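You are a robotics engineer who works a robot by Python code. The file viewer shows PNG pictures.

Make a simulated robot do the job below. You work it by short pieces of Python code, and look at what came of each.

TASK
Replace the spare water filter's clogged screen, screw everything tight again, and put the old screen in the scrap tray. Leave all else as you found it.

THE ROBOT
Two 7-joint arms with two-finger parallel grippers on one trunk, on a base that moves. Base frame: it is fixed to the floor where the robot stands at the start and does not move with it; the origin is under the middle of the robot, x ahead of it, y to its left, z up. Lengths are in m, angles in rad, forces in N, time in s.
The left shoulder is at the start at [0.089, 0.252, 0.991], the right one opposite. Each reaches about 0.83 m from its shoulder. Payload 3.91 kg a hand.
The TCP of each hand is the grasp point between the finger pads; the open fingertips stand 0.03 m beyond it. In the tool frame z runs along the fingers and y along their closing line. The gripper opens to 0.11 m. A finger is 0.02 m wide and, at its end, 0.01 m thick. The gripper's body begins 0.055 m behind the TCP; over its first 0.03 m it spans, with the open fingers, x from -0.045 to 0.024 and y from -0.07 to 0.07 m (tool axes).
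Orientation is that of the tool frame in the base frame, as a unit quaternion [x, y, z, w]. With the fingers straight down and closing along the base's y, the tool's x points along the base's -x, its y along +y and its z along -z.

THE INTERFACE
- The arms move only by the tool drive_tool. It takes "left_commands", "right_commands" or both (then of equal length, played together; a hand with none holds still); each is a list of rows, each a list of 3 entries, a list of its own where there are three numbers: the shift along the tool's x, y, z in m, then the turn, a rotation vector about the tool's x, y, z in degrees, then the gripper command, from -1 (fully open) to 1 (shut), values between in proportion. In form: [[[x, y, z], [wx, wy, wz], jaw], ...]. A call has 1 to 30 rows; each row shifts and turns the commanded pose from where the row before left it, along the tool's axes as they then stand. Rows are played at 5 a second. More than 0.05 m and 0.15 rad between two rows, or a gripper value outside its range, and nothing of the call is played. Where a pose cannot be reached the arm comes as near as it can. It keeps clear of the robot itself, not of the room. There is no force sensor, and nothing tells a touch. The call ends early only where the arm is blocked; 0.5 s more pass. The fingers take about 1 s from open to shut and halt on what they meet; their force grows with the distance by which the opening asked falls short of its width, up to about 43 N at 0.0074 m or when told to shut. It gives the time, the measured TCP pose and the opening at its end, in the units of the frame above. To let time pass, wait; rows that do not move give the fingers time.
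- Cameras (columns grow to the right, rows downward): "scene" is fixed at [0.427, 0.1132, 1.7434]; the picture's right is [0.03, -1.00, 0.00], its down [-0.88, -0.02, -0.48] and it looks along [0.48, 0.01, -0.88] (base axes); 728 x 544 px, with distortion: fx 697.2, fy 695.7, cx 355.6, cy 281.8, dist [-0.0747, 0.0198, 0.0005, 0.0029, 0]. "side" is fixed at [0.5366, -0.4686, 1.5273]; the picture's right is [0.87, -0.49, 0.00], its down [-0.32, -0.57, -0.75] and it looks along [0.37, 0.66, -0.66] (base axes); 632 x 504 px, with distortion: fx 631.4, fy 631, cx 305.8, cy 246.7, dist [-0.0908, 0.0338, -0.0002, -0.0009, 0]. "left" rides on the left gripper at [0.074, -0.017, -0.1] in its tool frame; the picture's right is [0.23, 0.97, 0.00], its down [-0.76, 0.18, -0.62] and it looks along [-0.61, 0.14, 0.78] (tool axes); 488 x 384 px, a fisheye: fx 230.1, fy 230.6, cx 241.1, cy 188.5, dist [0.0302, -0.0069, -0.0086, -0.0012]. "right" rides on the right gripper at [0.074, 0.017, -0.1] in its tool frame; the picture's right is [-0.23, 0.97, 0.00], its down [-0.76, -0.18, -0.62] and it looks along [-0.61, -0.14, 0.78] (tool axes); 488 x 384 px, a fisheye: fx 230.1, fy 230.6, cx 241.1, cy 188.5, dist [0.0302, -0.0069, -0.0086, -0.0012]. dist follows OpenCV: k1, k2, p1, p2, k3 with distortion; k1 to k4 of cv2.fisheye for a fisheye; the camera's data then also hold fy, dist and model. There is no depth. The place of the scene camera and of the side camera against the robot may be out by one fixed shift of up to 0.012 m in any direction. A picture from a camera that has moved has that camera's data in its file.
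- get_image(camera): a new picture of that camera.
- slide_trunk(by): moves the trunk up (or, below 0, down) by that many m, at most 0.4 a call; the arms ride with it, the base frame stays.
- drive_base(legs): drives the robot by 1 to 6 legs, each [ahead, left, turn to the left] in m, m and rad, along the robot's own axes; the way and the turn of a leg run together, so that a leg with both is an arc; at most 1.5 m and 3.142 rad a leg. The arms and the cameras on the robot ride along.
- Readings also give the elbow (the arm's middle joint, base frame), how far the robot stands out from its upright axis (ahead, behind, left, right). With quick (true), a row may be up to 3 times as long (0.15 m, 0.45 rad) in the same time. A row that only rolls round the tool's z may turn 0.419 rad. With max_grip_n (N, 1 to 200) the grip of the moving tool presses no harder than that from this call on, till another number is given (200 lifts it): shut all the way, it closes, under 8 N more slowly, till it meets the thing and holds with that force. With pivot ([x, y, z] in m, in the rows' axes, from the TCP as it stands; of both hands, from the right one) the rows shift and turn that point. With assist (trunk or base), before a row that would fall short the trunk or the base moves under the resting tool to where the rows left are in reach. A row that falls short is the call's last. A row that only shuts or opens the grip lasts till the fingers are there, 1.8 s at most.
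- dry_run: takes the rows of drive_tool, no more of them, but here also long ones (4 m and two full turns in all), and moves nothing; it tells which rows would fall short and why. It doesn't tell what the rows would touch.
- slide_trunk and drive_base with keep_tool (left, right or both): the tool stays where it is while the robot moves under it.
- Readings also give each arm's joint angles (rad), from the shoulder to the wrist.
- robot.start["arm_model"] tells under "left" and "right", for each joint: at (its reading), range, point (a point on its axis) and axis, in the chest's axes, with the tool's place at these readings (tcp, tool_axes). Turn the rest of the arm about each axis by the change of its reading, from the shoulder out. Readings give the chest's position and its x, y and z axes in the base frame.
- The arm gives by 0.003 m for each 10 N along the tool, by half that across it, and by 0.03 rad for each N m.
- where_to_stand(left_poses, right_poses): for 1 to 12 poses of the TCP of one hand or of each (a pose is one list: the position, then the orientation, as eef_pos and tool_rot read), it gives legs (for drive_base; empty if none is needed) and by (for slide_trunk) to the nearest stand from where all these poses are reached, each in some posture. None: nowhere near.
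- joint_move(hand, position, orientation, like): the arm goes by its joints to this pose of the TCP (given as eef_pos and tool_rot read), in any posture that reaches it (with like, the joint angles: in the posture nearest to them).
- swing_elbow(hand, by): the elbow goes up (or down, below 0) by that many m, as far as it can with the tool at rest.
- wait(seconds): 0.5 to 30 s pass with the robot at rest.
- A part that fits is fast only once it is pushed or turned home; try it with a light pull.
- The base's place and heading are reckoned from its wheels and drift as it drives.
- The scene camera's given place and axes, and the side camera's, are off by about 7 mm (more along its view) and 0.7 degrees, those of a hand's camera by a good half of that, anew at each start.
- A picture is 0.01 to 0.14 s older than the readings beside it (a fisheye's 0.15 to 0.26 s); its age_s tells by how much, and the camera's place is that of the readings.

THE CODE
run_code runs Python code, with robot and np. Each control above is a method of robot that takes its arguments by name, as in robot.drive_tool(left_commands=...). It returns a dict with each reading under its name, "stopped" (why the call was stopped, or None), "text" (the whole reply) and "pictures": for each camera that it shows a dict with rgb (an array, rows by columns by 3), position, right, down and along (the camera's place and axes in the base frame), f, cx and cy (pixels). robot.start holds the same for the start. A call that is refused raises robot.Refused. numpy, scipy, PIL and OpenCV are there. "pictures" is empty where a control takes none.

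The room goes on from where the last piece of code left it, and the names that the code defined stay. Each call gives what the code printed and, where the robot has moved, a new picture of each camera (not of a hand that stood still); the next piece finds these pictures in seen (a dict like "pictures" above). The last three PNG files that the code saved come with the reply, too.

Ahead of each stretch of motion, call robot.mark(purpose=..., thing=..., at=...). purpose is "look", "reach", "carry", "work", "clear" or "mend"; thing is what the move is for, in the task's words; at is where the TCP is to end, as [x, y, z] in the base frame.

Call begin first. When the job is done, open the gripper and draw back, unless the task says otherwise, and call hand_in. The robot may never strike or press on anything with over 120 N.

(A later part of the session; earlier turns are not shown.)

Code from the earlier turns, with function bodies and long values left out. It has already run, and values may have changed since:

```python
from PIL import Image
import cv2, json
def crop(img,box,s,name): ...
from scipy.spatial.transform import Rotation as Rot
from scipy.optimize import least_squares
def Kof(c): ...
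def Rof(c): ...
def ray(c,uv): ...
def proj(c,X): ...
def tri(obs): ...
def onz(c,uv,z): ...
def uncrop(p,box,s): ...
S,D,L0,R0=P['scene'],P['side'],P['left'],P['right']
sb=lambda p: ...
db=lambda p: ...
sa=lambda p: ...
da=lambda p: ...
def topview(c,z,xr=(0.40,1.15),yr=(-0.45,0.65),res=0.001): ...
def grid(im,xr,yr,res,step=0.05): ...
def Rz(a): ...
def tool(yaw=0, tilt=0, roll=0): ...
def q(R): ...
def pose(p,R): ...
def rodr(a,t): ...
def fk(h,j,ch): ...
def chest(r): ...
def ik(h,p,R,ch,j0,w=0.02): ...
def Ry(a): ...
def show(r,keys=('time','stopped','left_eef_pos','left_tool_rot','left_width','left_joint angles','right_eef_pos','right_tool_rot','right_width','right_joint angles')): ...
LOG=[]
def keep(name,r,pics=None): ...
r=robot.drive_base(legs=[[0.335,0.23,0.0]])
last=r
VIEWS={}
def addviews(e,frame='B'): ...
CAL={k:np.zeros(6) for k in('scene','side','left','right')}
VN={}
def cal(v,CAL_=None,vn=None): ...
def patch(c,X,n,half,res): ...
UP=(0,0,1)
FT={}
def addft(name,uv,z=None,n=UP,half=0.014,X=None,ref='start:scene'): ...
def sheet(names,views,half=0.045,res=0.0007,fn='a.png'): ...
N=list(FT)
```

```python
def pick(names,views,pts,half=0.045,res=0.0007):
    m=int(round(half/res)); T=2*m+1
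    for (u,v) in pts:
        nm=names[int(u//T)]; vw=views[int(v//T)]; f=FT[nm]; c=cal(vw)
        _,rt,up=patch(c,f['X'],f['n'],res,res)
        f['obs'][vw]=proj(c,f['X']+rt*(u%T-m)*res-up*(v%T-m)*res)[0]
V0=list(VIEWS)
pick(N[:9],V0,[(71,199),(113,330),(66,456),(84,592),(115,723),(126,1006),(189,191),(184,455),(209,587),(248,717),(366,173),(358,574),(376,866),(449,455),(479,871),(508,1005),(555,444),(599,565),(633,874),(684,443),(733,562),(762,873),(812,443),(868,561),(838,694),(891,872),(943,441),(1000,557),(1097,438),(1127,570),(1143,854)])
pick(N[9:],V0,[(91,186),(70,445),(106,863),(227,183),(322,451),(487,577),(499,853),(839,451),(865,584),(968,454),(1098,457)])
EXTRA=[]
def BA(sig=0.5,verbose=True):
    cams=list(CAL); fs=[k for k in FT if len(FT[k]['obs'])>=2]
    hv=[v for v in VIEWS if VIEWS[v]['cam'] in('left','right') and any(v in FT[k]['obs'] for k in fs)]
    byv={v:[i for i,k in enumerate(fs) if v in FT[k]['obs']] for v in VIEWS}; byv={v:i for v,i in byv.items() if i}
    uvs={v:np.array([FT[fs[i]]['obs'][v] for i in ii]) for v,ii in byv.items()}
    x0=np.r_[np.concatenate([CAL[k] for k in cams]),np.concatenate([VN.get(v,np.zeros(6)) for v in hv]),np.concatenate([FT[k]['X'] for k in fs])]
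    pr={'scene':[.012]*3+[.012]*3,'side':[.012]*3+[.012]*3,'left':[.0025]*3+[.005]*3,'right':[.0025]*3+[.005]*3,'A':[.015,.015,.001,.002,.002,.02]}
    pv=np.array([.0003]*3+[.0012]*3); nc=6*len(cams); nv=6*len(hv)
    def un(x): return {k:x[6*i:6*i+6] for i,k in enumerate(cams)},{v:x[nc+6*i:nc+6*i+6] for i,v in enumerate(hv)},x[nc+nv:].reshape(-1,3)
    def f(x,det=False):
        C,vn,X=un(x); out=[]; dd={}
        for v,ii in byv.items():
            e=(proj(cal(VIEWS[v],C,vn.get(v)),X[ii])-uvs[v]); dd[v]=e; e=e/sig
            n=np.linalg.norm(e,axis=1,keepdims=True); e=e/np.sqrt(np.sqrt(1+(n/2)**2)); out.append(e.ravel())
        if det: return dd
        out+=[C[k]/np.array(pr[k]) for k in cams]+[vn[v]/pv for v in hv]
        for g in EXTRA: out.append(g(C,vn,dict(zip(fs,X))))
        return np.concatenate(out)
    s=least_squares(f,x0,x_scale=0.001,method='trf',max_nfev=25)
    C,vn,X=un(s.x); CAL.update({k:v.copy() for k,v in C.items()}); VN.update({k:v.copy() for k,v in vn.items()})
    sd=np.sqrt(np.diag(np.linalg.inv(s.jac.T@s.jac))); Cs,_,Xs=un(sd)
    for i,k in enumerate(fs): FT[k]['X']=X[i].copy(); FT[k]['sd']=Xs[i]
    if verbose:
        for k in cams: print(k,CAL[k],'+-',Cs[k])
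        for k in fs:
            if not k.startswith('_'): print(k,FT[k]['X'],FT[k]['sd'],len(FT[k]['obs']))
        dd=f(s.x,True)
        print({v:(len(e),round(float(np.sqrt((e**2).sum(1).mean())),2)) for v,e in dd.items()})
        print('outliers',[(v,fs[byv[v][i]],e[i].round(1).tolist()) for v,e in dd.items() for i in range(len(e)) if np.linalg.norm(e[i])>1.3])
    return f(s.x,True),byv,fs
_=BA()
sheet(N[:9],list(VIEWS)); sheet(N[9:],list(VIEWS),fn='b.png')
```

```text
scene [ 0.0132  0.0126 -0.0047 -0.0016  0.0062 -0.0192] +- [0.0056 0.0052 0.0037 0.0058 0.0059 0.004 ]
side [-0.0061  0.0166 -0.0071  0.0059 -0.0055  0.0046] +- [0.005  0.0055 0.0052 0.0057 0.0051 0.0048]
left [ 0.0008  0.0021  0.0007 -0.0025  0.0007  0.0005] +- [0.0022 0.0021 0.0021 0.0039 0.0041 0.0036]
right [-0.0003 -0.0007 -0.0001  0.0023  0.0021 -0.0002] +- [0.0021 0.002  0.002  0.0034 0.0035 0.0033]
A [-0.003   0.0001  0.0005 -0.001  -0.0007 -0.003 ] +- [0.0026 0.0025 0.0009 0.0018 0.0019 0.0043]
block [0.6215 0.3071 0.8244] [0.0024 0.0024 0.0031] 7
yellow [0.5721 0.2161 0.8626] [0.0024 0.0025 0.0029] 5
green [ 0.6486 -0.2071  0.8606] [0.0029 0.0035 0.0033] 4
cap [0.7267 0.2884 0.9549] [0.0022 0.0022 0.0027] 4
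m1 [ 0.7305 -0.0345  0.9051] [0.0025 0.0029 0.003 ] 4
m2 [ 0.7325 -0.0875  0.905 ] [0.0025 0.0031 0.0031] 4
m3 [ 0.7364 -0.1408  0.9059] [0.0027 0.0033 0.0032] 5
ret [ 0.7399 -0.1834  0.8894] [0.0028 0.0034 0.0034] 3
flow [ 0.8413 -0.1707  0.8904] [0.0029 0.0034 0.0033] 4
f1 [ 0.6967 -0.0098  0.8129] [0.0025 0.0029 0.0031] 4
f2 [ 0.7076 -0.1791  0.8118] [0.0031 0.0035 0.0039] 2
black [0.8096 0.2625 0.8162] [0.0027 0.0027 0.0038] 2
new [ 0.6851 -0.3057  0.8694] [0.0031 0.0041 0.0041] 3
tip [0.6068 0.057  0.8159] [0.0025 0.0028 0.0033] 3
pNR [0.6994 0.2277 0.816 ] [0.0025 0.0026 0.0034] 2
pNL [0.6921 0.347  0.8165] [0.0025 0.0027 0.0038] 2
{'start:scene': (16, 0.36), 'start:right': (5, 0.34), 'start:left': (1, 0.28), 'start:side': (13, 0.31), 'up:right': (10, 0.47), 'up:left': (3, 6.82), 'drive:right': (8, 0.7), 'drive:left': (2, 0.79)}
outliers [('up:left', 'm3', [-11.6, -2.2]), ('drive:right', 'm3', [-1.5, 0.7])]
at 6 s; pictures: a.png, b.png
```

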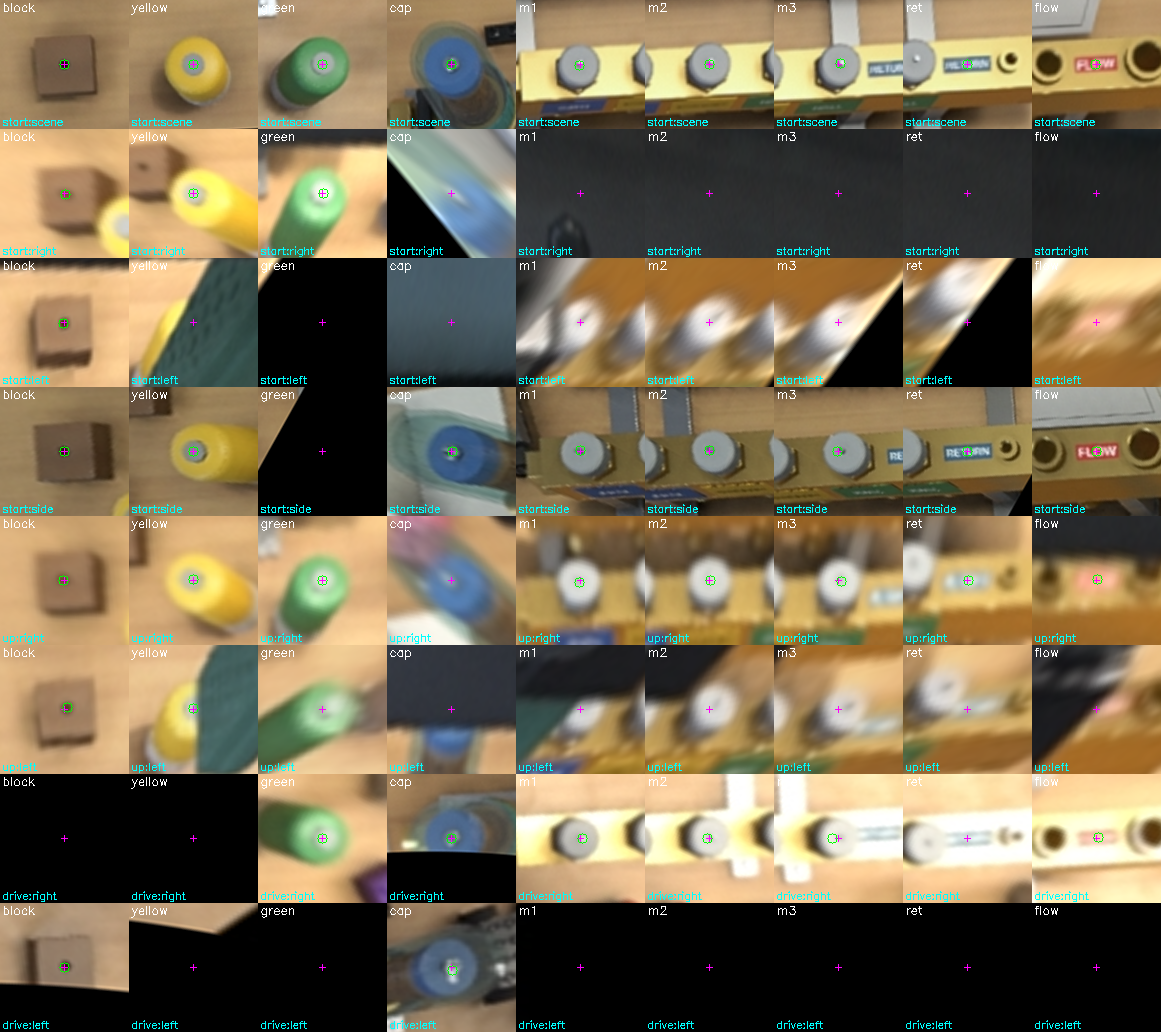

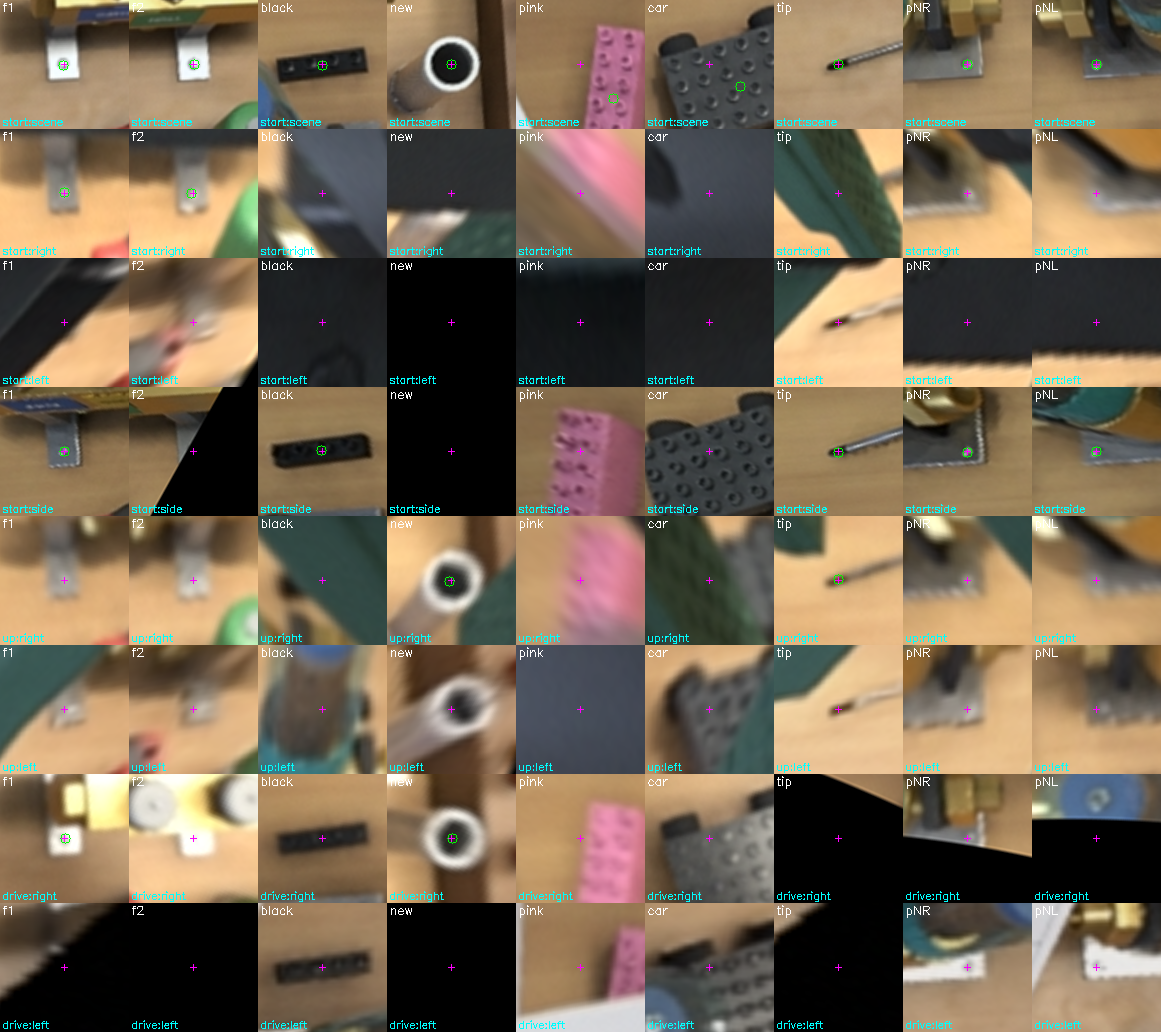

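```python
del FT['m3']['obs']['up:left']
for k,z in(('pink',0.832),('car',0.842)): FT[k]['X']=onz(cal('start:scene'),FT[k]['obs']['start:scene'],z)
def onplane(c,uv,X0,n):
    o,d=ray(c,uv); n=np.array(n,float); return o+d*((X0-o)@n)/(d@n)
def pixsize(c,X,rt,up):
    uv=proj(c,np.array([X,X+rt*0.001,X+up*0.001])); J=np.array([uv[1]-uv[0],uv[2]-uv[0]]); s=np.linalg.svd(J)[1]; return 0.001/s[0],0.001/max(s[1],1e-6)
def feat(im): 
    return cv2.cvtColor(im,cv2.COLOR_RGB2GRAY).astype(np.float32)
def match(name,v,search=0.007,thr=0.85,res=0.0005,maxpix=0.0035):
    f=FT[name]; cr=cal(f['ref']); c=cal(v); n=np.array(f['n'],float); n/=np.linalg.norm(n)
    Xr=onplane(cr,f['obs'][f['ref']],f['X'],n); X=f['X']
    dv=c['position']-X; 
    if dv@n/np.linalg.norm(dv)<0.4 or (-dv)@c['along']<0.3*np.linalg.norm(dv): return None
    uv=proj(c,X)[0]; H,W=c['rgb'].shape[:2]
    if not(6<uv[0]<W-6 and 6<uv[1]<H-6): return None
    T,rt,up=patch(cr,Xr,n,f['half']+0.006,res); I,_,_=patch(c,X,n,f['half']+search+0.006,res)
    a=np.mean(pixsize(cr,Xr,rt,up)); b=np.mean(pixsize(c,X,rt,up))
    if pixsize(c,X,rt,up)[1]>maxpix: return None
    T=feat(T); I=feat(I); s=0.9*np.sqrt(abs(a*a-b*b))/res
    if s>0.3:
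        if b>a: T=cv2.GaussianBlur(T,(0,0),s)
        else: I=cv2.GaussianBlur(I,(0,0),s)
    k=int(round(0.006/res)); T=T[k:-k,k:-k]; I=I[k:-k,k:-k]
    M=cv2.matchTemplate(I,T,cv2.TM_CCOEFF_NORMED); i,j=np.unravel_index(M.argmax(),M.shape)
    if M[i,j]<thr or i in(0,M.shape[0]-1) or j in(0,M.shape[1]-1): return None
    g=np.array([M[i,j+1]-M[i,j-1],M[i+1,j]-M[i-1,j]])/2; hxy=(M[i+1,j+1]-M[i+1,j-1]-M[i-1,j+1]+M[i-1,j-1])/4
    Hs=np.array([[M[i,j+1]+M[i,j-1]-2*M[i,j],hxy],[hxy,M[i+1,j]+M[i-1,j]-2*M[i,j]]]); ev=np.linalg.eigvalsh(-Hs)
    if ev[0]<=0 or ev[1]/ev[0]>12: return None
    d=-np.linalg.solve(Hs,g); m=(M.shape[0]-1)/2
    return proj(c,X+rt*(j+d[0]-m)*res-up*(i+d[1]-m)*res)[0],M[i,j]
def matchall(views,names=None,**kw):
    for v in views:
        cnt=0
        for nm in (names or FT):
            if v==FT[nm]['ref'] or FT[nm].get('dead'): continue
            m=match(nm,v,**kw)
            if m is not None: FT[nm]['obs'][v]=m[0]; cnt+=1
        print(v,cnt,end='; ')
    print()
Sc,Dc=cal('start:scene'),cal('start:side')
TL=tri([(Sc,(264,104)),(Dc,(370,95))])[0]; TR=tri([(Sc,(586,103)),(Dc,(599,247))])[0]; BL=tri([(Sc,(276,299)),(Dc,(291,258))])[0]
pTR=tri([(Sc,(70,250)),(Dc,(181,79))])[0]; pBR=tri([(Sc,(129,441)),(Dc,(129,238))])[0]
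nW=np.cross(BL-TL,TR-TL); nW/=np.linalg.norm(nW); print(TL,TR,BL,pTR,pBR,nW)
g=cv2.cvtColor(S['rgb'],cv2.COLOR_RGB2GRAY); mk=np.zeros_like(g); cv2.fillPoly(mk,[np.array([(276,114),(572,114),(545,288),(286,288)])],255)
for i,p in enumerate(cv2.goodFeaturesToTrack(g,36,0.02,20,mask=mk,blockSize=7).reshape(-1,2)):
    addft('_w%d'%i,p,n=nW,half=0.016,X=onplane(Sc,p,TL,nW))
pBL=onz(Sc,(2,454),pBR[2]); nP=np.cross(pTR-pBR,pBL-pBR); nP/=np.linalg.norm(nP); nP*=np.sign(nP[2]); print(nP)
mk[:]=0; cv2.fillPoly(mk,[np.array([(12,268),(62,262),(112,432),(12,440)])],255)
for i,p in enumerate(cv2.goodFeaturesToTrack(g,14,0.02,16,mask=mk,blockSize=7).reshape(-1,2)):
    addft('_p%d'%i,p,n=nP,half=0.014,X=onplane(Sc,p,pBR,nP))
matchall([v for v in VIEWS if v!='start:scene'],search=0.009)
EXTRA=[lambda C,vn,X: np.array([X['f1'][2]-X['f2'][2],X['pNR'][2]-X['pNL'][2],X['m1'][2]-X['m3'][2],X['yellow'][2]-X['green'][2],X['ret'][2]-X['flow'][2]])/0.0005]
def prune(th=1.3,**kw):
    dd,byv,fs=BA(verbose=False)
    for v,e in dd.items():
        for i in range(len(e)):
            f=FT[fs[byv[v][i]]]
            if np.linalg.norm(e[i])>th and v!=f['ref']: del f['obs'][v]
    return BA(**kw)
_=prune()
```

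```text
[1.0256 0.2309 1.0742] [ 1.0553 -0.1833  1.0697] [0.8801 0.2236 0.8142] [0.7984 0.4269 1.0743] [0.6548 0.4018 0.8202] [-0.8698 -0.0676  0.4887]
[-0.8549 -0.1474  0.4975]
start:right 1; start:left 1; start:side 51; up:right 5; up:left 11; drive:right 21; drive:left 10; 
scene [ 0.0092  0.0145 -0.0048  0.0004  0.0111 -0.0179] +- [0.0036 0.0033 0.0031 0.0035 0.0036 0.003 ]
side [-0.0084  0.0101 -0.0085 -0.003  -0.0012  0.0077] +- [0.0039 0.0037 0.0041 0.0034 0.0035 0.0033]
left [ 0.0002  0.0017 -0.0005 -0.005   0.0058  0.0014] +- [0.0021 0.002  0.0019 0.0032 0.0035 0.0033]
right [ 0.0003 -0.0006  0.0011  0.0017  0.0002  0.0012] +- [0.002  0.002  0.0019 0.0032 0.0029 0.0028]
A [-0.0046  0.0002  0.0006 -0.0004 -0.0005 -0.0022] +- [0.0025 0.0021 0.0009 0.0018 0.0018 0.0028]
block [0.6229 0.3076 0.8218] [0.0022 0.0022 0.0028] 7
yellow [0.573  0.2168 0.8594] [0.0022 0.0023 0.0027] 5
green [ 0.6484 -0.2077  0.8594] [0.0028 0.0034 0.0028] 4
cap [0.7286 0.2894 0.9516] [0.0021 0.0021 0.0027] 3
m1 [ 0.7306 -0.0349  0.9048] [0.0024 0.0027 0.0028] 4
m2 [ 0.7327 -0.0879  0.9039] [0.0025 0.0028 0.0029] 4
m3 [ 0.7363 -0.1421  0.9051] [0.0026 0.0031 0.0029] 3
ret [ 0.7395 -0.1841  0.8888] [0.0027 0.0032 0.003 ] 3
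flow [ 0.8418 -0.1718  0.8889] [0.0028 0.0032 0.003 ] 4
f1 [ 0.6967 -0.0102  0.8115] [0.0025 0.0027 0.003 ] 4
f2 [ 0.7071 -0.1797  0.8115] [0.0028 0.0033 0.003 ] 2
black [0.8118 0.2622 0.8111] [0.0023 0.0023 0.0032] 4
new [ 0.6849 -0.3075  0.8672] [0.003  0.0039 0.0036] 3
pink [0.9249 0.4707 0.8258] [0.0038 0.0034 0.0059] 2
tip [0.6074 0.0569 0.8142] [0.0024 0.0026 0.0032] 3
pNR [0.7004 0.2272 0.8141] [0.0023 0.0023 0.0031] 2
pNL [0.6934 0.3471 0.8143] [0.0022 0.0023 0.0031] 2
{'start:scene': (67, 0.17), 'start:right': (5, 0.51), 'start:left': (1, 0.24), 'start:side': (60, 0.23), 'up:right': (10, 0.38), 'up:left': (10, 0.16), 'drive:right': (27, 0.28), 'drive:left': (11, 0.17)}
outliers []
at 6 s; pictures: none, as the robot has not moved
```

```python
def vcam(c,X,half,size=600,up=(0,0,1)):
    # virtual pinhole view of camera c aimed at X
    o=c['position']; a=np.array(X)-o; dist=np.linalg.norm(a); a/=dist
    up=np.array(up,float); rt=np.cross(a,up); rt/=np.linalg.norm(rt); dn=np.cross(a,rt); f=size/2/(half/dist)
    g=(np.arange(size)-(size-1)/2)/f; V,U=np.meshgrid(g,g,indexing='ij')
    uv=proj(c,o+a+U.reshape(-1,1)*rt+V.reshape(-1,1)*dn).astype(np.float32)
    im=cv2.remap(c['rgb'],uv[:,0].reshape(size,size),uv[:,1].reshape(size,size),cv2.INTER_CUBIC)
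    return dict(position=o,right=rt,down=dn,along=a,f=f,fy=f,cx=(size-1)/2,cy=(size-1)/2,dist=np.zeros(5),model='radial',rgb=im)
def circ(X,r,n=(0,0,1),N=48):
    n=np.array(n,float); n/=np.linalg.norm(n); a=np.cross(n,[0.3,1,0.1]); a/=np.linalg.norm(a); b=np.cross(n,a); t=np.linspace(0,2*np.pi,N,endpoint=False)
    return np.array(X)+r*(np.outer(np.cos(t),a)+np.outer(np.sin(t),b))
def dots(vc,pts,col=(255,0,0),r=1):
    for p in proj(vc,pts):
        if abs(p).max()<5000: cv2.circle(vc['rgb'],(int(round(p[0])),int(round(p[1]))),r,col,-1)
def save(vcs,fn='a.png',cols=None):
    ims=[v['rgb'] for v in vcs]; cols=cols or len(ims)
    while len(ims)%cols: ims.append(np.zeros_like(ims[0]))
    Image.fromarray(np.vstack([np.hstack(ims[i:i+cols]) for i in range(0,len(ims),cols)])).save(fn)
F=FT['cap']['X'][:2].copy()
out=[]
for v in ('start:side','start:scene'):
    vc=vcam(cal(v),[*F,0.90],0.085,750)
    for z,r,col in[(0.9505,0.019,(255,0,0)),(0.943,0.019,(255,0,0)),(0.893,0.0275,(255,255,0)),(0.871,0.0275,(255,255,0)),(0.968,0.021,(0,255,0)),(0.955,0.026,(0,255,0))]:
        dots(vc,circ([*F,z],r),col)
    out.append(vc)
save(out)
```

```text
at 6 s; pictures: a.png
```

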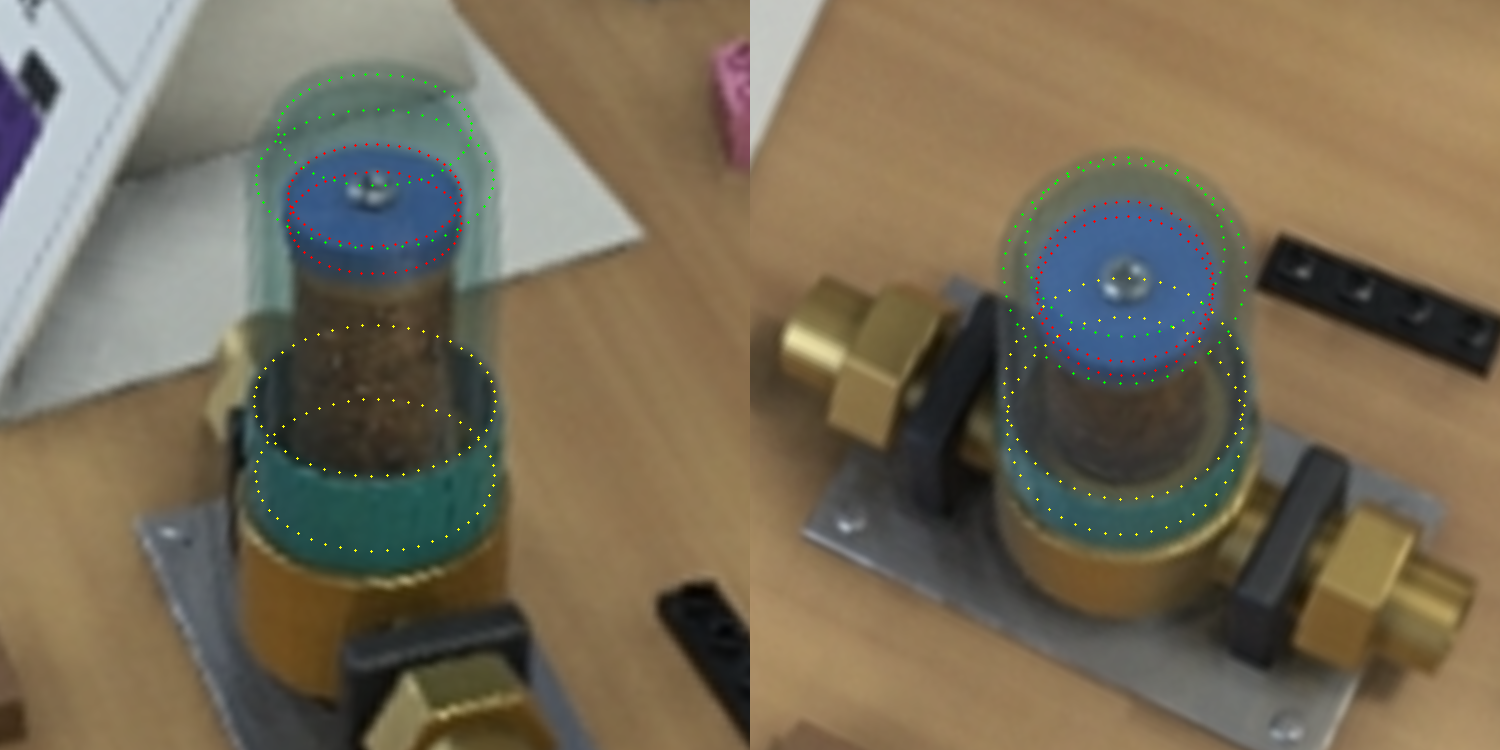

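```python
Sc,Dc=cal('start:scene'),cal('start:side')
tip=tri([(Sc,sa((92,466))),(Dc,da((125,120)))]); root=tri([(Sc,sa((612,324))),(Dc,da((452,420)))]); print(tip,root)
tip=tip[0]; 
butt=onz(Sc,sa((1132,186)),0.8265); print(butt,np.linalg.norm(butt-tip))
ax=(butt-tip)/np.linalg.norm(butt-tip); print(ax)
prof=[(0,0.0005),(0.015,0.0025),(0.100,0.0025),(0.103,0.011),(0.110,0.0135),(0.126,0.012),(0.15,0.0155),(0.17,0.0155),(0.19,0.015),(0.2,0.011)]
out=[]
for v in ('start:scene','start:side','start:right','drive:right'):
    vc=vcam(cal(v),(tip+butt)/2,0.115,750,up=(1,0,0))
    for s_,r_ in prof:
        X=tip+ax*s_; e=np.cross(ax,X-vc['position']); e/=np.linalg.norm(e); dots(vc,[X+e*r_,X-e*r_],(0,255,0),1)
    dots(vc,[butt],(0,0,255),2)
    out.append(vc)
save(out,cols=2)
```

```text
(array([0.605 , 0.0649, 0.8129]), array([0., 0.])) (array([ 0.6335, -0.0323,  0.8197]), array([0.0004, 0.0004]))
[ 0.6621 -0.1313  0.8265] 0.204804102145421
[ 0.279  -0.958   0.0663]
at 6 s; pictures: a.png
```

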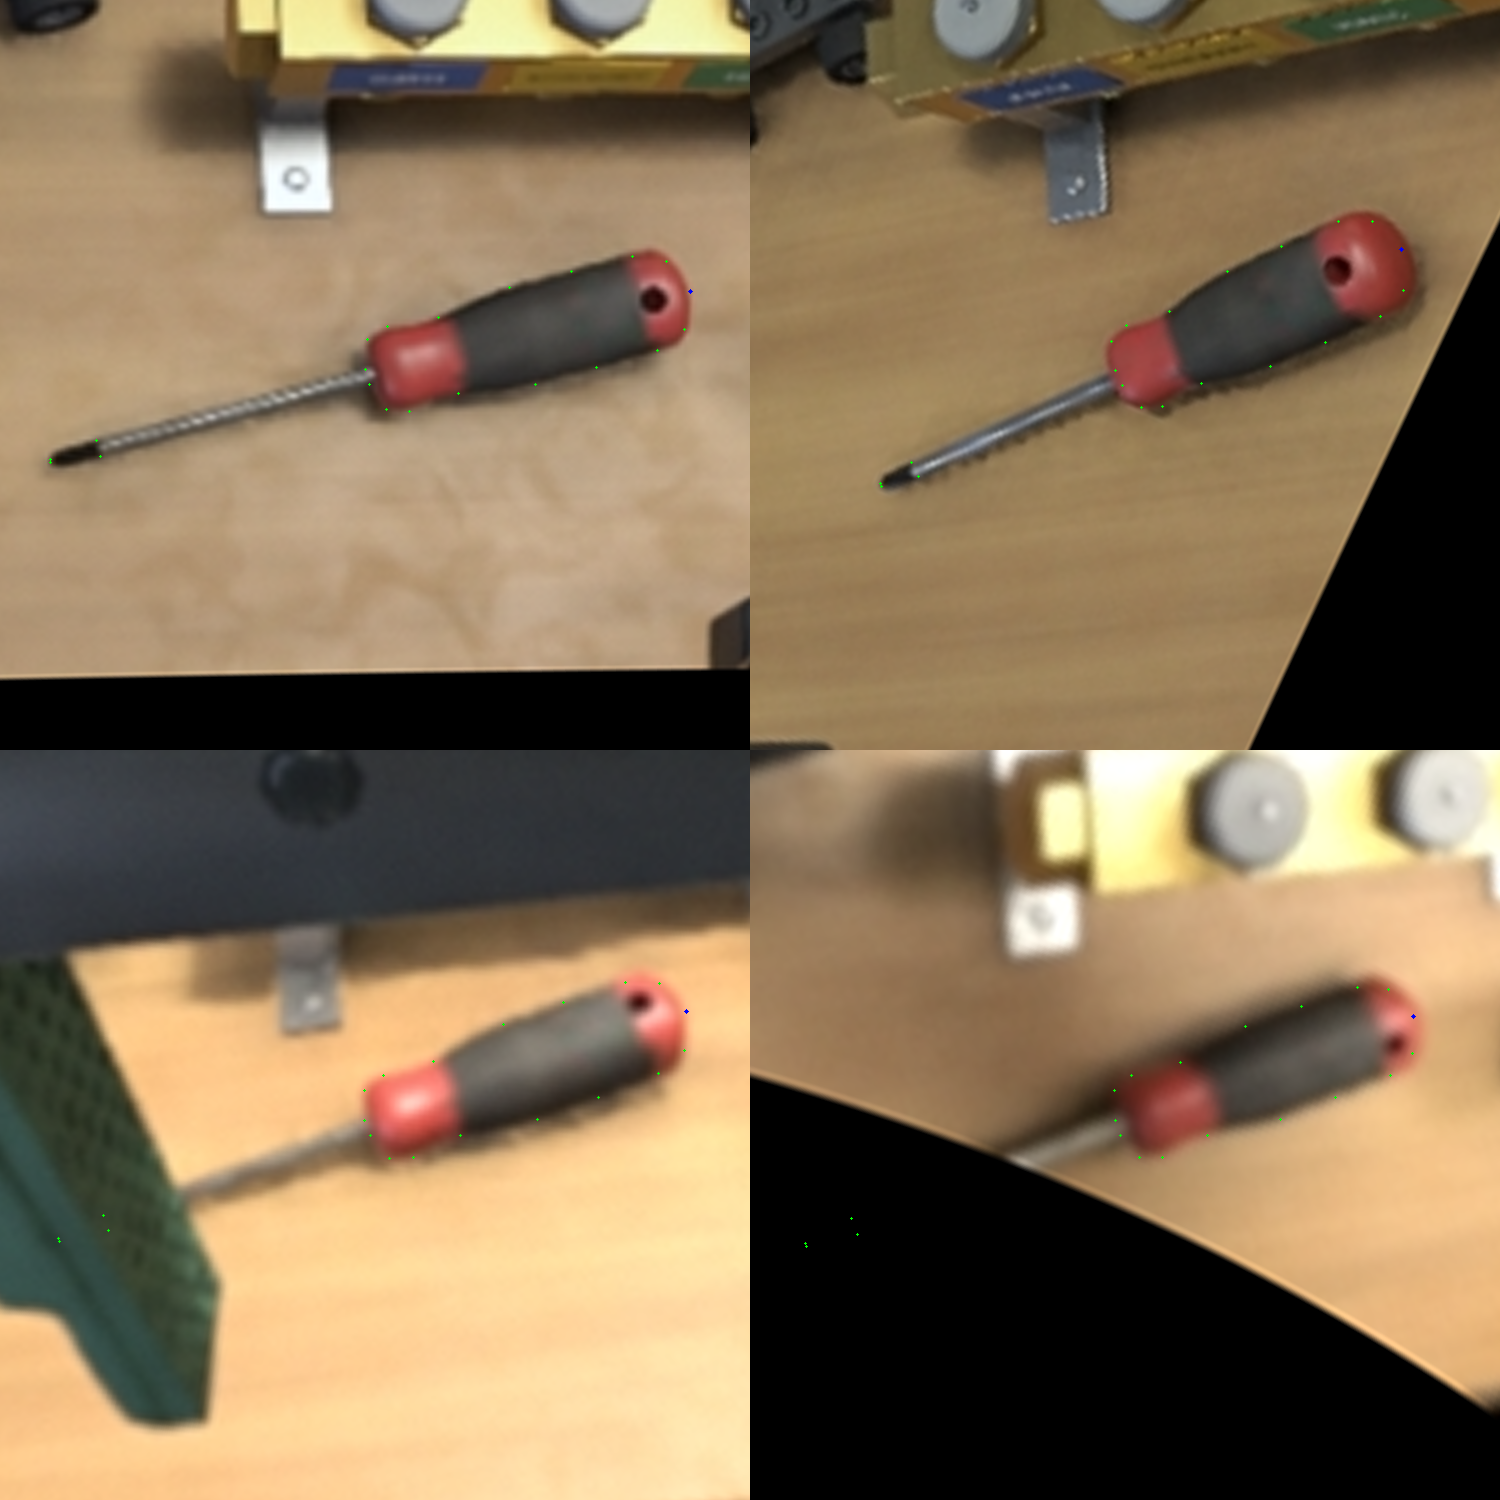

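```python
from scipy.spatial.transform import Slerp
def meas(h,r=None):
    r=r or last
    return np.array(r[h+'_eef_pos']),Rot.from_quat(r[h+'_tool_rot']).as_matrix()
CMD={h:meas(h) for h in('left','right')}; JAW={'left':-1.0,'right':-1.0}
def jw(w): return float(np.clip(1-2*w/0.11,-1,1))
def seg(a,b,vp=0.04,vr=0.14,n=None,ease=True):
    # straight piece from pose a to pose b
    d=np.linalg.norm(b[0]-a[0]); w=Rot.from_matrix(a[1].T@b[1]).as_rotvec(); k=1.25 if ease else 1
    if n is None: n=max(1,int(np.ceil(k*max(d/vp,np.linalg.norm(w)/vr))))
    t=np.arange(1,n+1)/n
    if ease: t=0.55*t+0.45*(3*t**2-2*t**3)
    return [(a[0]+(b[0]-a[0])*s,a[1]@Rot.from_rotvec(w*s).as_matrix()) for s in t]
def curve(ps,vp=0.04,vr=0.14,n=None,rad=0.04):
    # flowing path through the poses ps, corners rounded
    dense=[ps[0]]
    for a,b in zip(ps[:-1],ps[1:]): dense+=seg(a,b,0.002,0.007,ease=False)
    Pp=np.array([d[0] for d in dense]); Q=Rot.from_matrix([d[1] for d in dense]).as_quat()
    for i in range(1,len(Q)):
        if Q[i]@Q[i-1]<0: Q[i]*=-1
    k=int(rad/0.002); M=np.hstack([Pp,Q]); O=M.copy()
    for i in range(len(M)):
        kk=min(k,i,len(M)-1-i); O[i]=M[i-kk:i+kk+1].mean(0)
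    Pp=O[:,:3]; Rr=Rot.from_quat(O[:,3:])
    ds=np.maximum(np.linalg.norm(np.diff(Pp,axis=0),axis=1)/vp,(Rr[:-1].inv()*Rr[1:]).magnitude()/vr)+1e-9; s=np.r_[0,np.cumsum(ds)]
    if n is None: n=int(np.ceil(s[-1]*1.17))
    t=np.arange(1,n+1)/n; t=np.clip((0.7*t+0.3*(3*t**2-2*t**3))*s[-1],0,s[-1])
    Rs=Slerp(s,Rr)(t).as_matrix()
    return [(np.array([np.interp(x,s,Pp[:,i]) for i in range(3)]),R) for x,R in zip(t,Rs)]
def rows(start,path,jaw):
    out=[]; p,R=start; jaws=jaw if np.ndim(jaw) else [jaw]*len(path)
    for (p2,R2),g in zip(path,jaws):
        out.append([(R.T@(p2-p)).tolist(),np.degrees(Rot.from_matrix(R.T@R2).as_rotvec()).tolist(),float(g)]); p,R=p2,R2
    return out
def err(h,r=None):
    p,R=meas(h,r); return (p-CMD[h][0])*1000,np.degrees(Rot.from_matrix(R@CMD[h][1].T).as_rotvec())
def build(paths,jaws):
    n=max(len(p) for p in paths.values()); kw={}; end={}
    for h,p in paths.items():
        g=jaws.get(h,JAW[h]); g=list(g) if np.ndim(g) else [g]*len(p)
        p=list(p)+[p[-1]]*(n-len(p)); g=g+[g[-1]]*(n-len(g)); kw[h+'_commands']=rows(CMD[h],p,g); end[h]=(p[-1],g[-1])
    return kw,end,n
def dry(paths,jaws={}):
    kw,end,n=build(paths,jaws); r=robot.dry_run(**kw); print(n,'rows:',r['text']); return r
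def go(paths,jaws={},name=None,quiet=False,**opt):
    global last
    kw,end,n=build(paths,jaws)
    for i in range(0,n,30):
        r=robot.drive_tool(**{k:v[i:i+30] for k,v in kw.items()},**opt); last=r
        if r['stopped']: print('STOPPED',r['stopped']); print(r['text']); break
    for h in paths: CMD[h],JAW[h]=end[h]
    if not quiet:
        for h in paths: print('t',r['time'],h,r[h+'_eef_pos'],'w',r[h+'_width'],'err mm,deg',*[e.round(2) for e in err(h)],'j',r[h+'_joint angles'])
    return r
def snap(name,cams=('left','right','side')):
    for k in cams:
        r=robot.get_image(camera=k); VIEWS[name+':'+k]=dict(c=r['pictures'][k],cam=k,frame='B',r={a:b for a,b in last.items() if a!='pictures'})
u=-ax.copy(); u[2]=0; u/=np.linalg.norm(u); yawS=np.degrees(np.arctan2(-u[1],-u[0])); G=tip+ax*0.132; print(yawS,G)
pR=curve([CMD['right'],(np.array([0.68,0.0,1.13]),tool(-40)),(np.array([G[0],G[1],0.95]),tool(yawS))])
dry({'right':pR})
ch=chest(last); j0=np.array(last['left_joint angles'])
for tgt,yw in(([0.70,0.30,1.2],-90),([0.68,0.33,1.2],-90),([0.66,0.36,1.22],-90)):
    j1,e1,e2=ik('left',np.array(tgt),tool(yw),ch,np.array([2.0,0.5,-1.2,1.8,1.85,-1.85,0.0]),w=0.005); print(j1,e1,e2)
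    for t in np.linspace(0,1,9):
        p,R,pts,_=fk('left',j0+(j1-j0)*t,ch); print('  ',p,R[:,2],pts[3])
```

```text
-73.76540939207078 [ 0.6418 -0.0616  0.8217]
12 rows: every row is in reach
[ 2.2208  0.381  -1.1382  1.8866  1.9745 -1.9769  0.0729] 2.556984974052231e-07 5.055436617151011e-07
   [0.7231 0.608  1.208 ] [ 0.0022  0.0004 -1.    ] [0.4458 0.7417 1.3707]
   [0.699  0.6601 1.1954] [ 0.053  -0.1678 -0.9844] [0.4033 0.7843 1.3102]
   [0.691  0.6743 1.1649] [ 0.0749 -0.3449 -0.9357] [0.3951 0.8088 1.2369]
   [0.7026 0.651  1.1361] [ 0.0494 -0.4942 -0.868 ] [0.4229 0.8136 1.1686]
   [0.7248 0.5968 1.124 ] [-0.0253 -0.5791 -0.8149] [0.48   0.7985 1.1221]
   [0.743  0.5223 1.1331] [-0.1204 -0.5724 -0.8111] [0.5522 0.7645 1.1088]
   [0.7453 0.4405 1.1567] [-0.1814 -0.4636 -0.8673] [0.6221 0.7142 1.1318]
   [0.7288 0.3633 1.1824] [-0.1506 -0.2628 -0.9531] [0.6729 0.651  1.1857]
   [0.7 0.3 1.2] [ 0. -0. -1.] [0.6926 0.5789 1.2578]
[ 2.2213  0.4732 -1.1093  1.996   2.0352 -1.9771  0.1048] 3.7138834277796166e-07 4.1547454501736965e-07
   [0.7231 0.608  1.208 ] [ 0.0022  0.0004 -1.    ] [0.4458 0.7417 1.3707]
   [0.6963 0.6555 1.1966] [ 0.046  -0.1592 -0.9862] [0.403  0.7826 1.3138]
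   [0.6849 0.6673 1.1692] [ 0.0645 -0.3285 -0.9423] [0.3925 0.8073 1.2442]
   [0.6915 0.6449 1.1434] [ 0.0405 -0.4715 -0.8809] [0.4165 0.8142 1.1785]
   [0.708  0.5951 1.1327] [-0.0276 -0.5534 -0.8325] [0.469  0.8029 1.1325]
   [0.7215 0.5277 1.1405] [-0.1138 -0.5481 -0.8287] [0.5374 0.7744 1.1172]
   [0.7217 0.4544 1.1612] [-0.1686 -0.4453 -0.8794] [0.6058 0.7305 1.1366]
   [0.706  0.3857 1.1839] [-0.1394 -0.2536 -0.9572] [0.658  0.6739 1.1865]
   [0.68 0.33 1.2 ] [ 0. -0. -1.] [0.6822 0.6082 1.2562]
[ 2.2944  0.5678 -1.1002  2.0482  2.1423 -1.977   0.0998] 5.022695518988156e-07 5.605229859646605e-07
   [0.7231 0.608  1.208 ] [ 0.0022  0.0004 -1.    ] [0.4458 0.7417 1.3707]
   [0.6938 0.6517 1.201 ] [ 0.0471 -0.1576 -0.9864] [0.4013 0.7809 1.3175]
   [0.6794 0.662  1.1792] [ 0.0685 -0.3257 -0.943 ] [0.3885 0.8056 1.2516]
   [0.682  0.6412 1.1589] [ 0.0483 -0.468  -0.8824] [0.4094 0.8143 1.1891]
   [0.6939 0.5958 1.152 ] [-0.0157 -0.5501 -0.835 ] [0.4586 0.8067 1.1456]
   [0.7032 0.5351 1.1616] [-0.0987 -0.5463 -0.8318] [0.5238 0.7833 1.132 ]
   [0.7008 0.4695 1.1821] [-0.1525 -0.4457 -0.8821] [0.5893 0.7457 1.1524]
   [0.6847 0.4087 1.2041] [-0.1275 -0.2554 -0.9584] [0.6395 0.6959 1.203 ]
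   [0.66 0.36 1.22] [ 0. -0. -1.] [0.6623 0.637  1.2737]
at 6 s; pictures: scene, side
```

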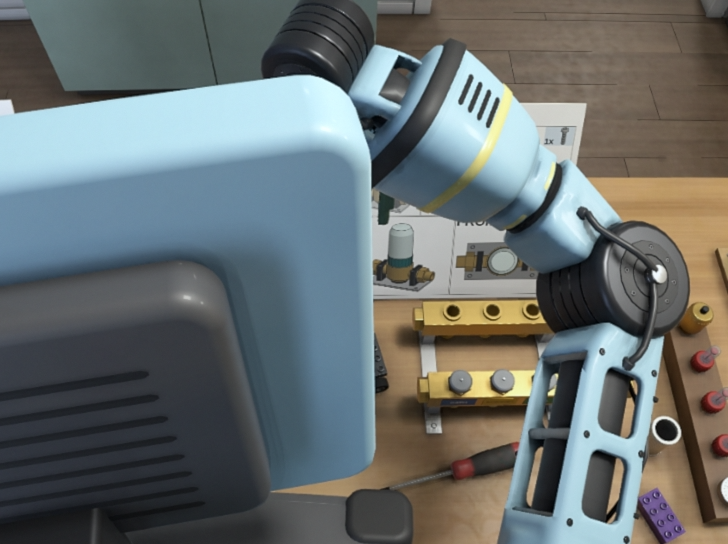

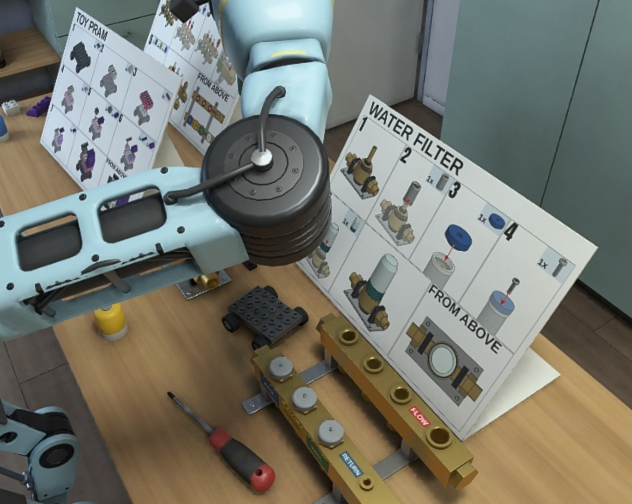

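```python
robot.mark(purpose='reach',thing='screwdriver',at=[float(G[0]),float(G[1]),0.95])
r=go({'right':pR},{'right':jw(0.065)}); snap('r1',('right','side'))
```

```text
t 8.6 right [0.6395, -0.0632, 0.9492] w 0.0645 err mm,deg [-2.29 -1.62 -0.8 ] [0.   0.   0.35] j [2.042, 1.297, -1.763, 2.492, -1.665, 1.478, -0.667]
at 9 s; pictures: scene, right, side
```

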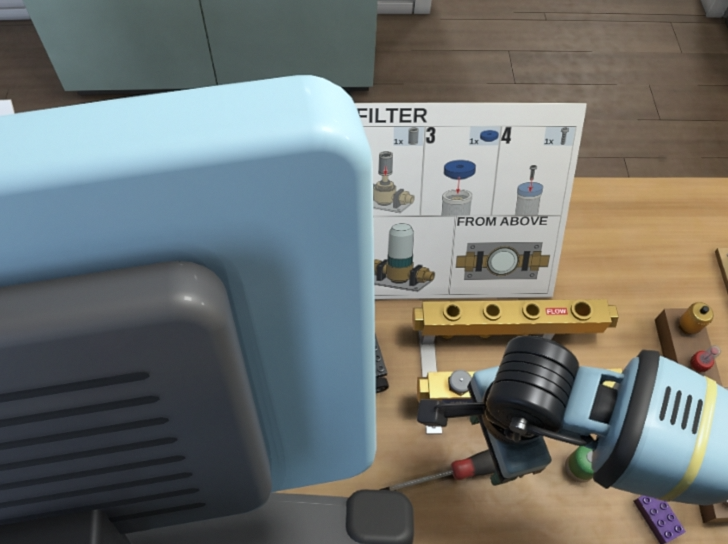

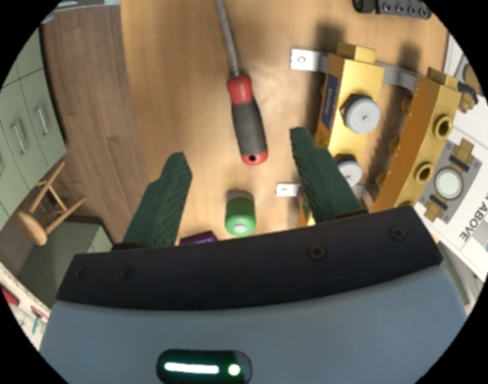

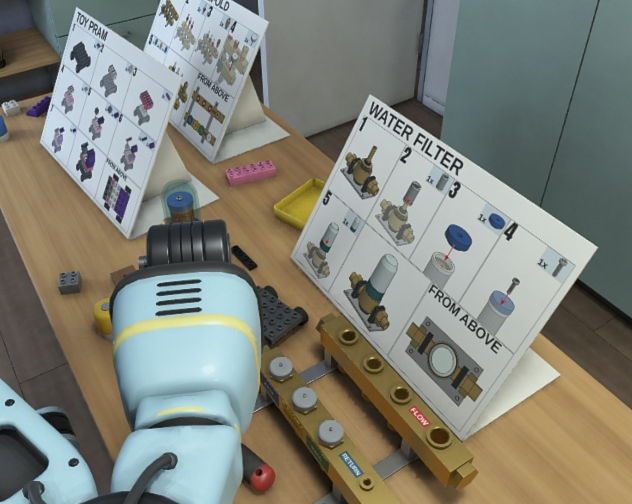

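```python
print(last['text'])
def chk(r):
    for h in('left','right'):
        p,R,_,_=fk(h,r[h+'_joint angles'],chest(r)); pm,Rm=meas(h,r); print(h,'fk-meas mm',((p-pm)*1000).round(1),np.degrees(Rot.from_matrix(R@Rm.T).as_rotvec()).round(2))
for e in LOG: chk(e['r'])
chk(last)
r2=robot.get_image(camera='right'); print({k:v for k,v in r2.items() if k!='pictures'})
print({k:v for k,v in r2['pictures']['right'].items() if k!='rgb'}); print({k:v for k,v in seen['right'].items() if k!='rgb'})
matchall(['r1:right']); sheet(N[:9],['r1:right'],half=0.03,res=0.0004); sheet(N[9:],['r1:right'],half=0.03,res=0.0004,fn='b.png')
```

```text
time: 8.6
left_eef_pos: [0.7234, 0.6066, 1.2089]
left_tool_rot: [0.001, 1.0, 0.0, 0.002]
left_width: 0.11
left_joint angles: [0.251, 2.208, 0.461, 1.88, 2.243, -1.592, 0.522]
left_elbow: [0.4451, 0.7391, 1.3726]
right_eef_pos: [0.6395, -0.0632, 0.9492]
right_tool_rot: [0.598, 0.802, 0.0, 0.0]
right_width: 0.0645
right_joint angles: [2.042, 1.297, -1.763, 2.492, -1.665, 1.478, -0.667]
right_elbow: [0.4973, -0.3344, 1.1723]
right joints allow a turn about the tool's z of: [3.665, -2.269]
trunk travel left (down, up): [-0.43, 0.085]
robot x, y, heading: [0.326, 0.228, -0.007]
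stands out: [0.443, 0.28, 0.592, 0.629]
chest position: [0.3646, 0.2287, 1.1766]
chest axes: [[0.9176, -0.0038, -0.3974], [0.0042, 1.0, 0.0001], [0.3974, -0.0018, 0.9176]]
left fk-meas mm [ 0.6 -0.6  1.1] [-0.03 -0.09 -0.02]
right fk-meas mm [-0.  -1.   1.1] [-0.21  0.02  0.04]
left fk-meas mm [0.6 0.1 0. ] [-0.14 -0.05 -0.01]
right fk-meas mm [ 1.7 -0.3  0.7] [-0.23  0.05 -0.05]
left fk-meas mm [-0.6  1.  -0.4] [ 0.02  0.1  -0.03]
right fk-meas mm [-0.9  0.2  0.6] [-0.12 -0.07  0.03]
left fk-meas mm [-1.2  0.2 -2.3] [ 0.06  0.05 -0.01]
right fk-meas mm [-0.3  0.  -0.4] [-0.    0.06  0.02]
{'stopped': None, 'text': 'taken', 'taken': ''}
{'position': array([0.6359, 0.0125, 1.052 ]), 'right': array([0.9982, 0.0601, 0.0004]), 'down': array([ 0.0467, -0.7804,  0.6236]), 'along': array([ 0.0378, -0.6225, -0.7818]), 'f': 230.1, 'cx': 241.1, 'cy': 188.5, 'fy': 230.6, 'dist': array([ 0.0302, -0.0069, -0.0086, -0.0012]), 'model': 'fisheye', 'age_s': 0.215}
{'position': array([0.6359, 0.0125, 1.052 ]), 'right': array([0.9982, 0.0601, 0.0004]), 'down': array([ 0.0467, -0.7804,  0.6236]), 'along': array([ 0.0378, -0.6225, -0.7818]), 'f': 230.1, 'cx': 241.1, 'cy': 188.5, 'fy': 230.6, 'dist': array([ 0.0302, -0.0069, -0.0086, -0.0012]), 'model': 'fisheye', 'age_s': 0.215}
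r1:right 6;
at 9 s; pictures: a.png, b.png
```

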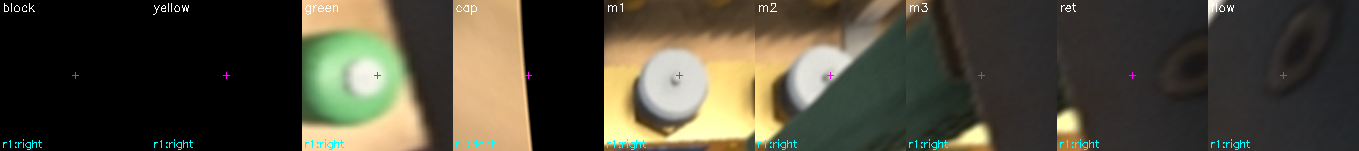

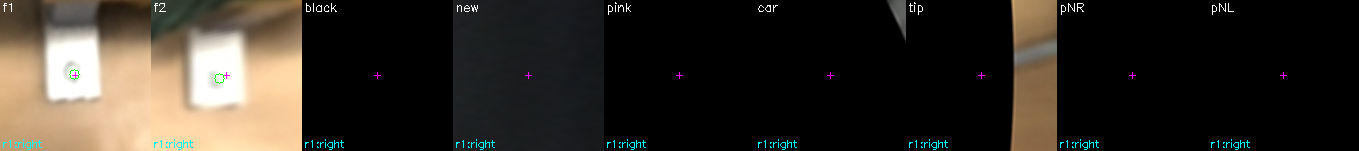

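```python
ch=chest(last); tgt=np.array([0.71,0.30,1.19])
j1,e1,e2=ik('left',tgt,tool(-110),ch,np.array([2.2,0.4,-1.15,1.85,1.95,-1.9,-0.3]),w=0.005); print(j1,e1,e2)
robot.mark(purpose='reach',thing='filter bowl',at=tgt.tolist())
r=robot.joint_move(hand='left',position=tgt.tolist(),orientation=q(tool(-110)),like=j1.tolist()); last=r; print(r['text'])
CMD['left']=(tgt,tool(-110)); print(err('left')); snap('l1',('left','side'))
```

```text
[ 2.2177  0.394  -1.1745  1.8717  1.9507 -1.9533 -0.3187] 1.87134301472695e-08 1.3347894294870255e-07
time: 14.3
left_eef_pos: [0.7083, 0.2991, 1.1894]
left_tool_rot: [0.818, 0.575, 0.001, 0.001]
left_width: 0.11
left_joint angles: [2.337, 0.428, -1.304, 1.873, 2.014, -1.85, -0.36]
left_elbow: [0.6807, 0.5921, 1.2851]
right_eef_pos: [0.6399, -0.0632, 0.9496]
right_tool_rot: [0.601, 0.799, -0.001, 0.001]
right_width: 0.0645
right_joint angles: [2.065, 1.299, -1.768, 2.496, -1.655, 1.484, -0.658]
right_elbow: [0.4986, -0.3347, 1.1699]
trunk travel left (down, up): [-0.43, 0.085]
robot x, y, heading: [0.326, 0.228, -0.007]
stands out: [0.451, 0.28, 0.43, 0.629]
chest position: [0.3661, 0.2287, 1.1751]
chest axes: [[0.9152, -0.0039, -0.403], [0.0042, 1.0, 0.0], [0.403, -0.0017, 0.9152]]
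(array([-1.7, -0.9, -0.6]), array([-0.0281, -0.1596,  0.2094]))
at 14 s; pictures: scene, left, side
```

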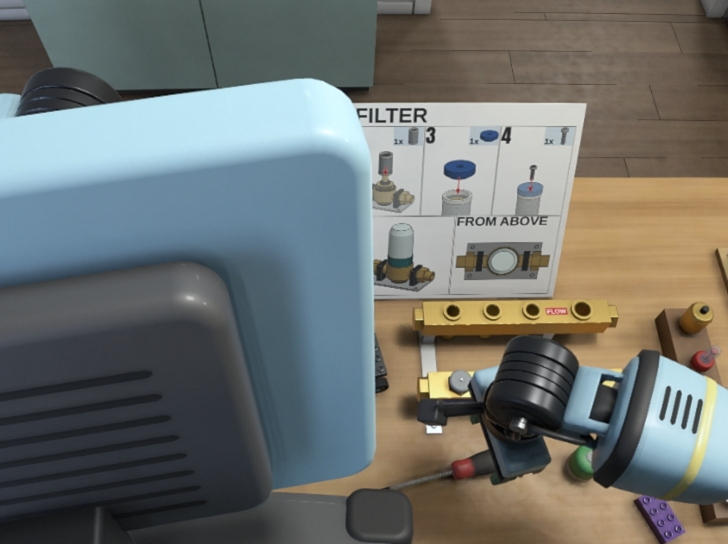

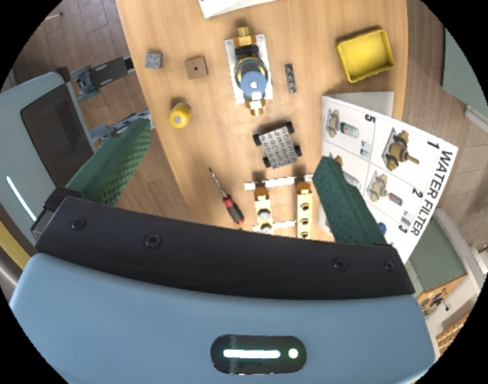

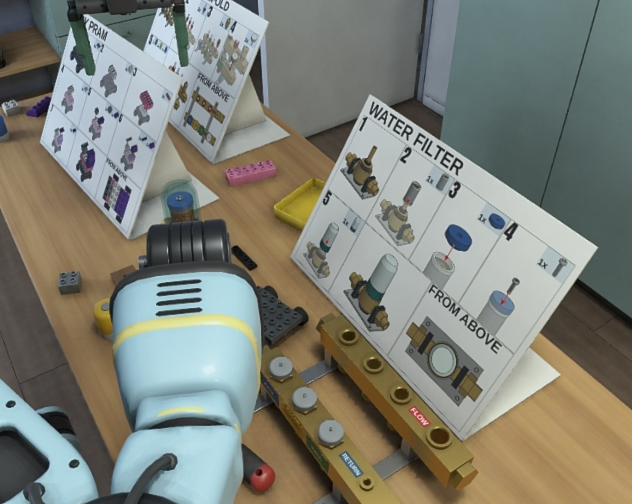

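```python
matchall(['l1:left']); _=prune(verbose=False); print(FT['cap']['X'],FT['cap']['sd'])
F=FT['cap']['X'][:2].copy()
pL=seg(CMD['left'],(np.array([*F,1.07]),tool(-190)))
dry({'left':pL})
robot.mark(purpose='reach',thing='filter bowl',at=[*F.tolist(),1.07])
r=go({'left':pL},{'left':jw(0.09)}); snap('l2',('left','side')); print(r['text'])
```

```text
l1:left 23; 
[0.7296 0.2896 0.9493] [0.0009 0.0009 0.0024]
13 rows: every row is in reach
t 17.4 left [0.7299, 0.2893, 1.0705] w 0.09 err mm,deg [ 0.26 -0.29  0.5 ] [-0.25 -0.21 -0.1 ] j [2.079, 0.436, -1.419, 1.972, 1.733, -1.71, -1.759]
time: 17.4
left_eef_pos: [0.7299, 0.2893, 1.0705]
left_tool_rot: [0.996, -0.088, 0.002, 0.002]
left_width: 0.09
left_joint angles: [2.079, 0.436, -1.419, 1.972, 1.733, -1.71, -1.759]
left_elbow: [0.6961, 0.5939, 1.2112]
right_eef_pos: [0.6398, -0.0631, 0.9495]
right_tool_rot: [0.601, 0.799, -0.001, 0.0]
right_width: 0.0645
right_joint angles: [2.044, 1.293, -1.785, 2.485, -1.676, 1.468, -0.66]
right_elbow: [0.499, -0.3314, 1.1786]
left joints allow a turn about the tool's z of: [1.222, -5.236]
trunk travel left (down, up): [-0.43, 0.085]
robot x, y, heading: [0.3259, 0.228, -0.007]
stands out: [0.502, 0.28, 0.428, 0.629]
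chest position: [0.3645, 0.2284, 1.1812]
chest axes: [[0.9205, -0.0039, -0.3908], [0.0042, 1.0, 0.0], [0.3908, -0.0016, 0.9205]]
at 17 s; pictures: scene, left, side
```

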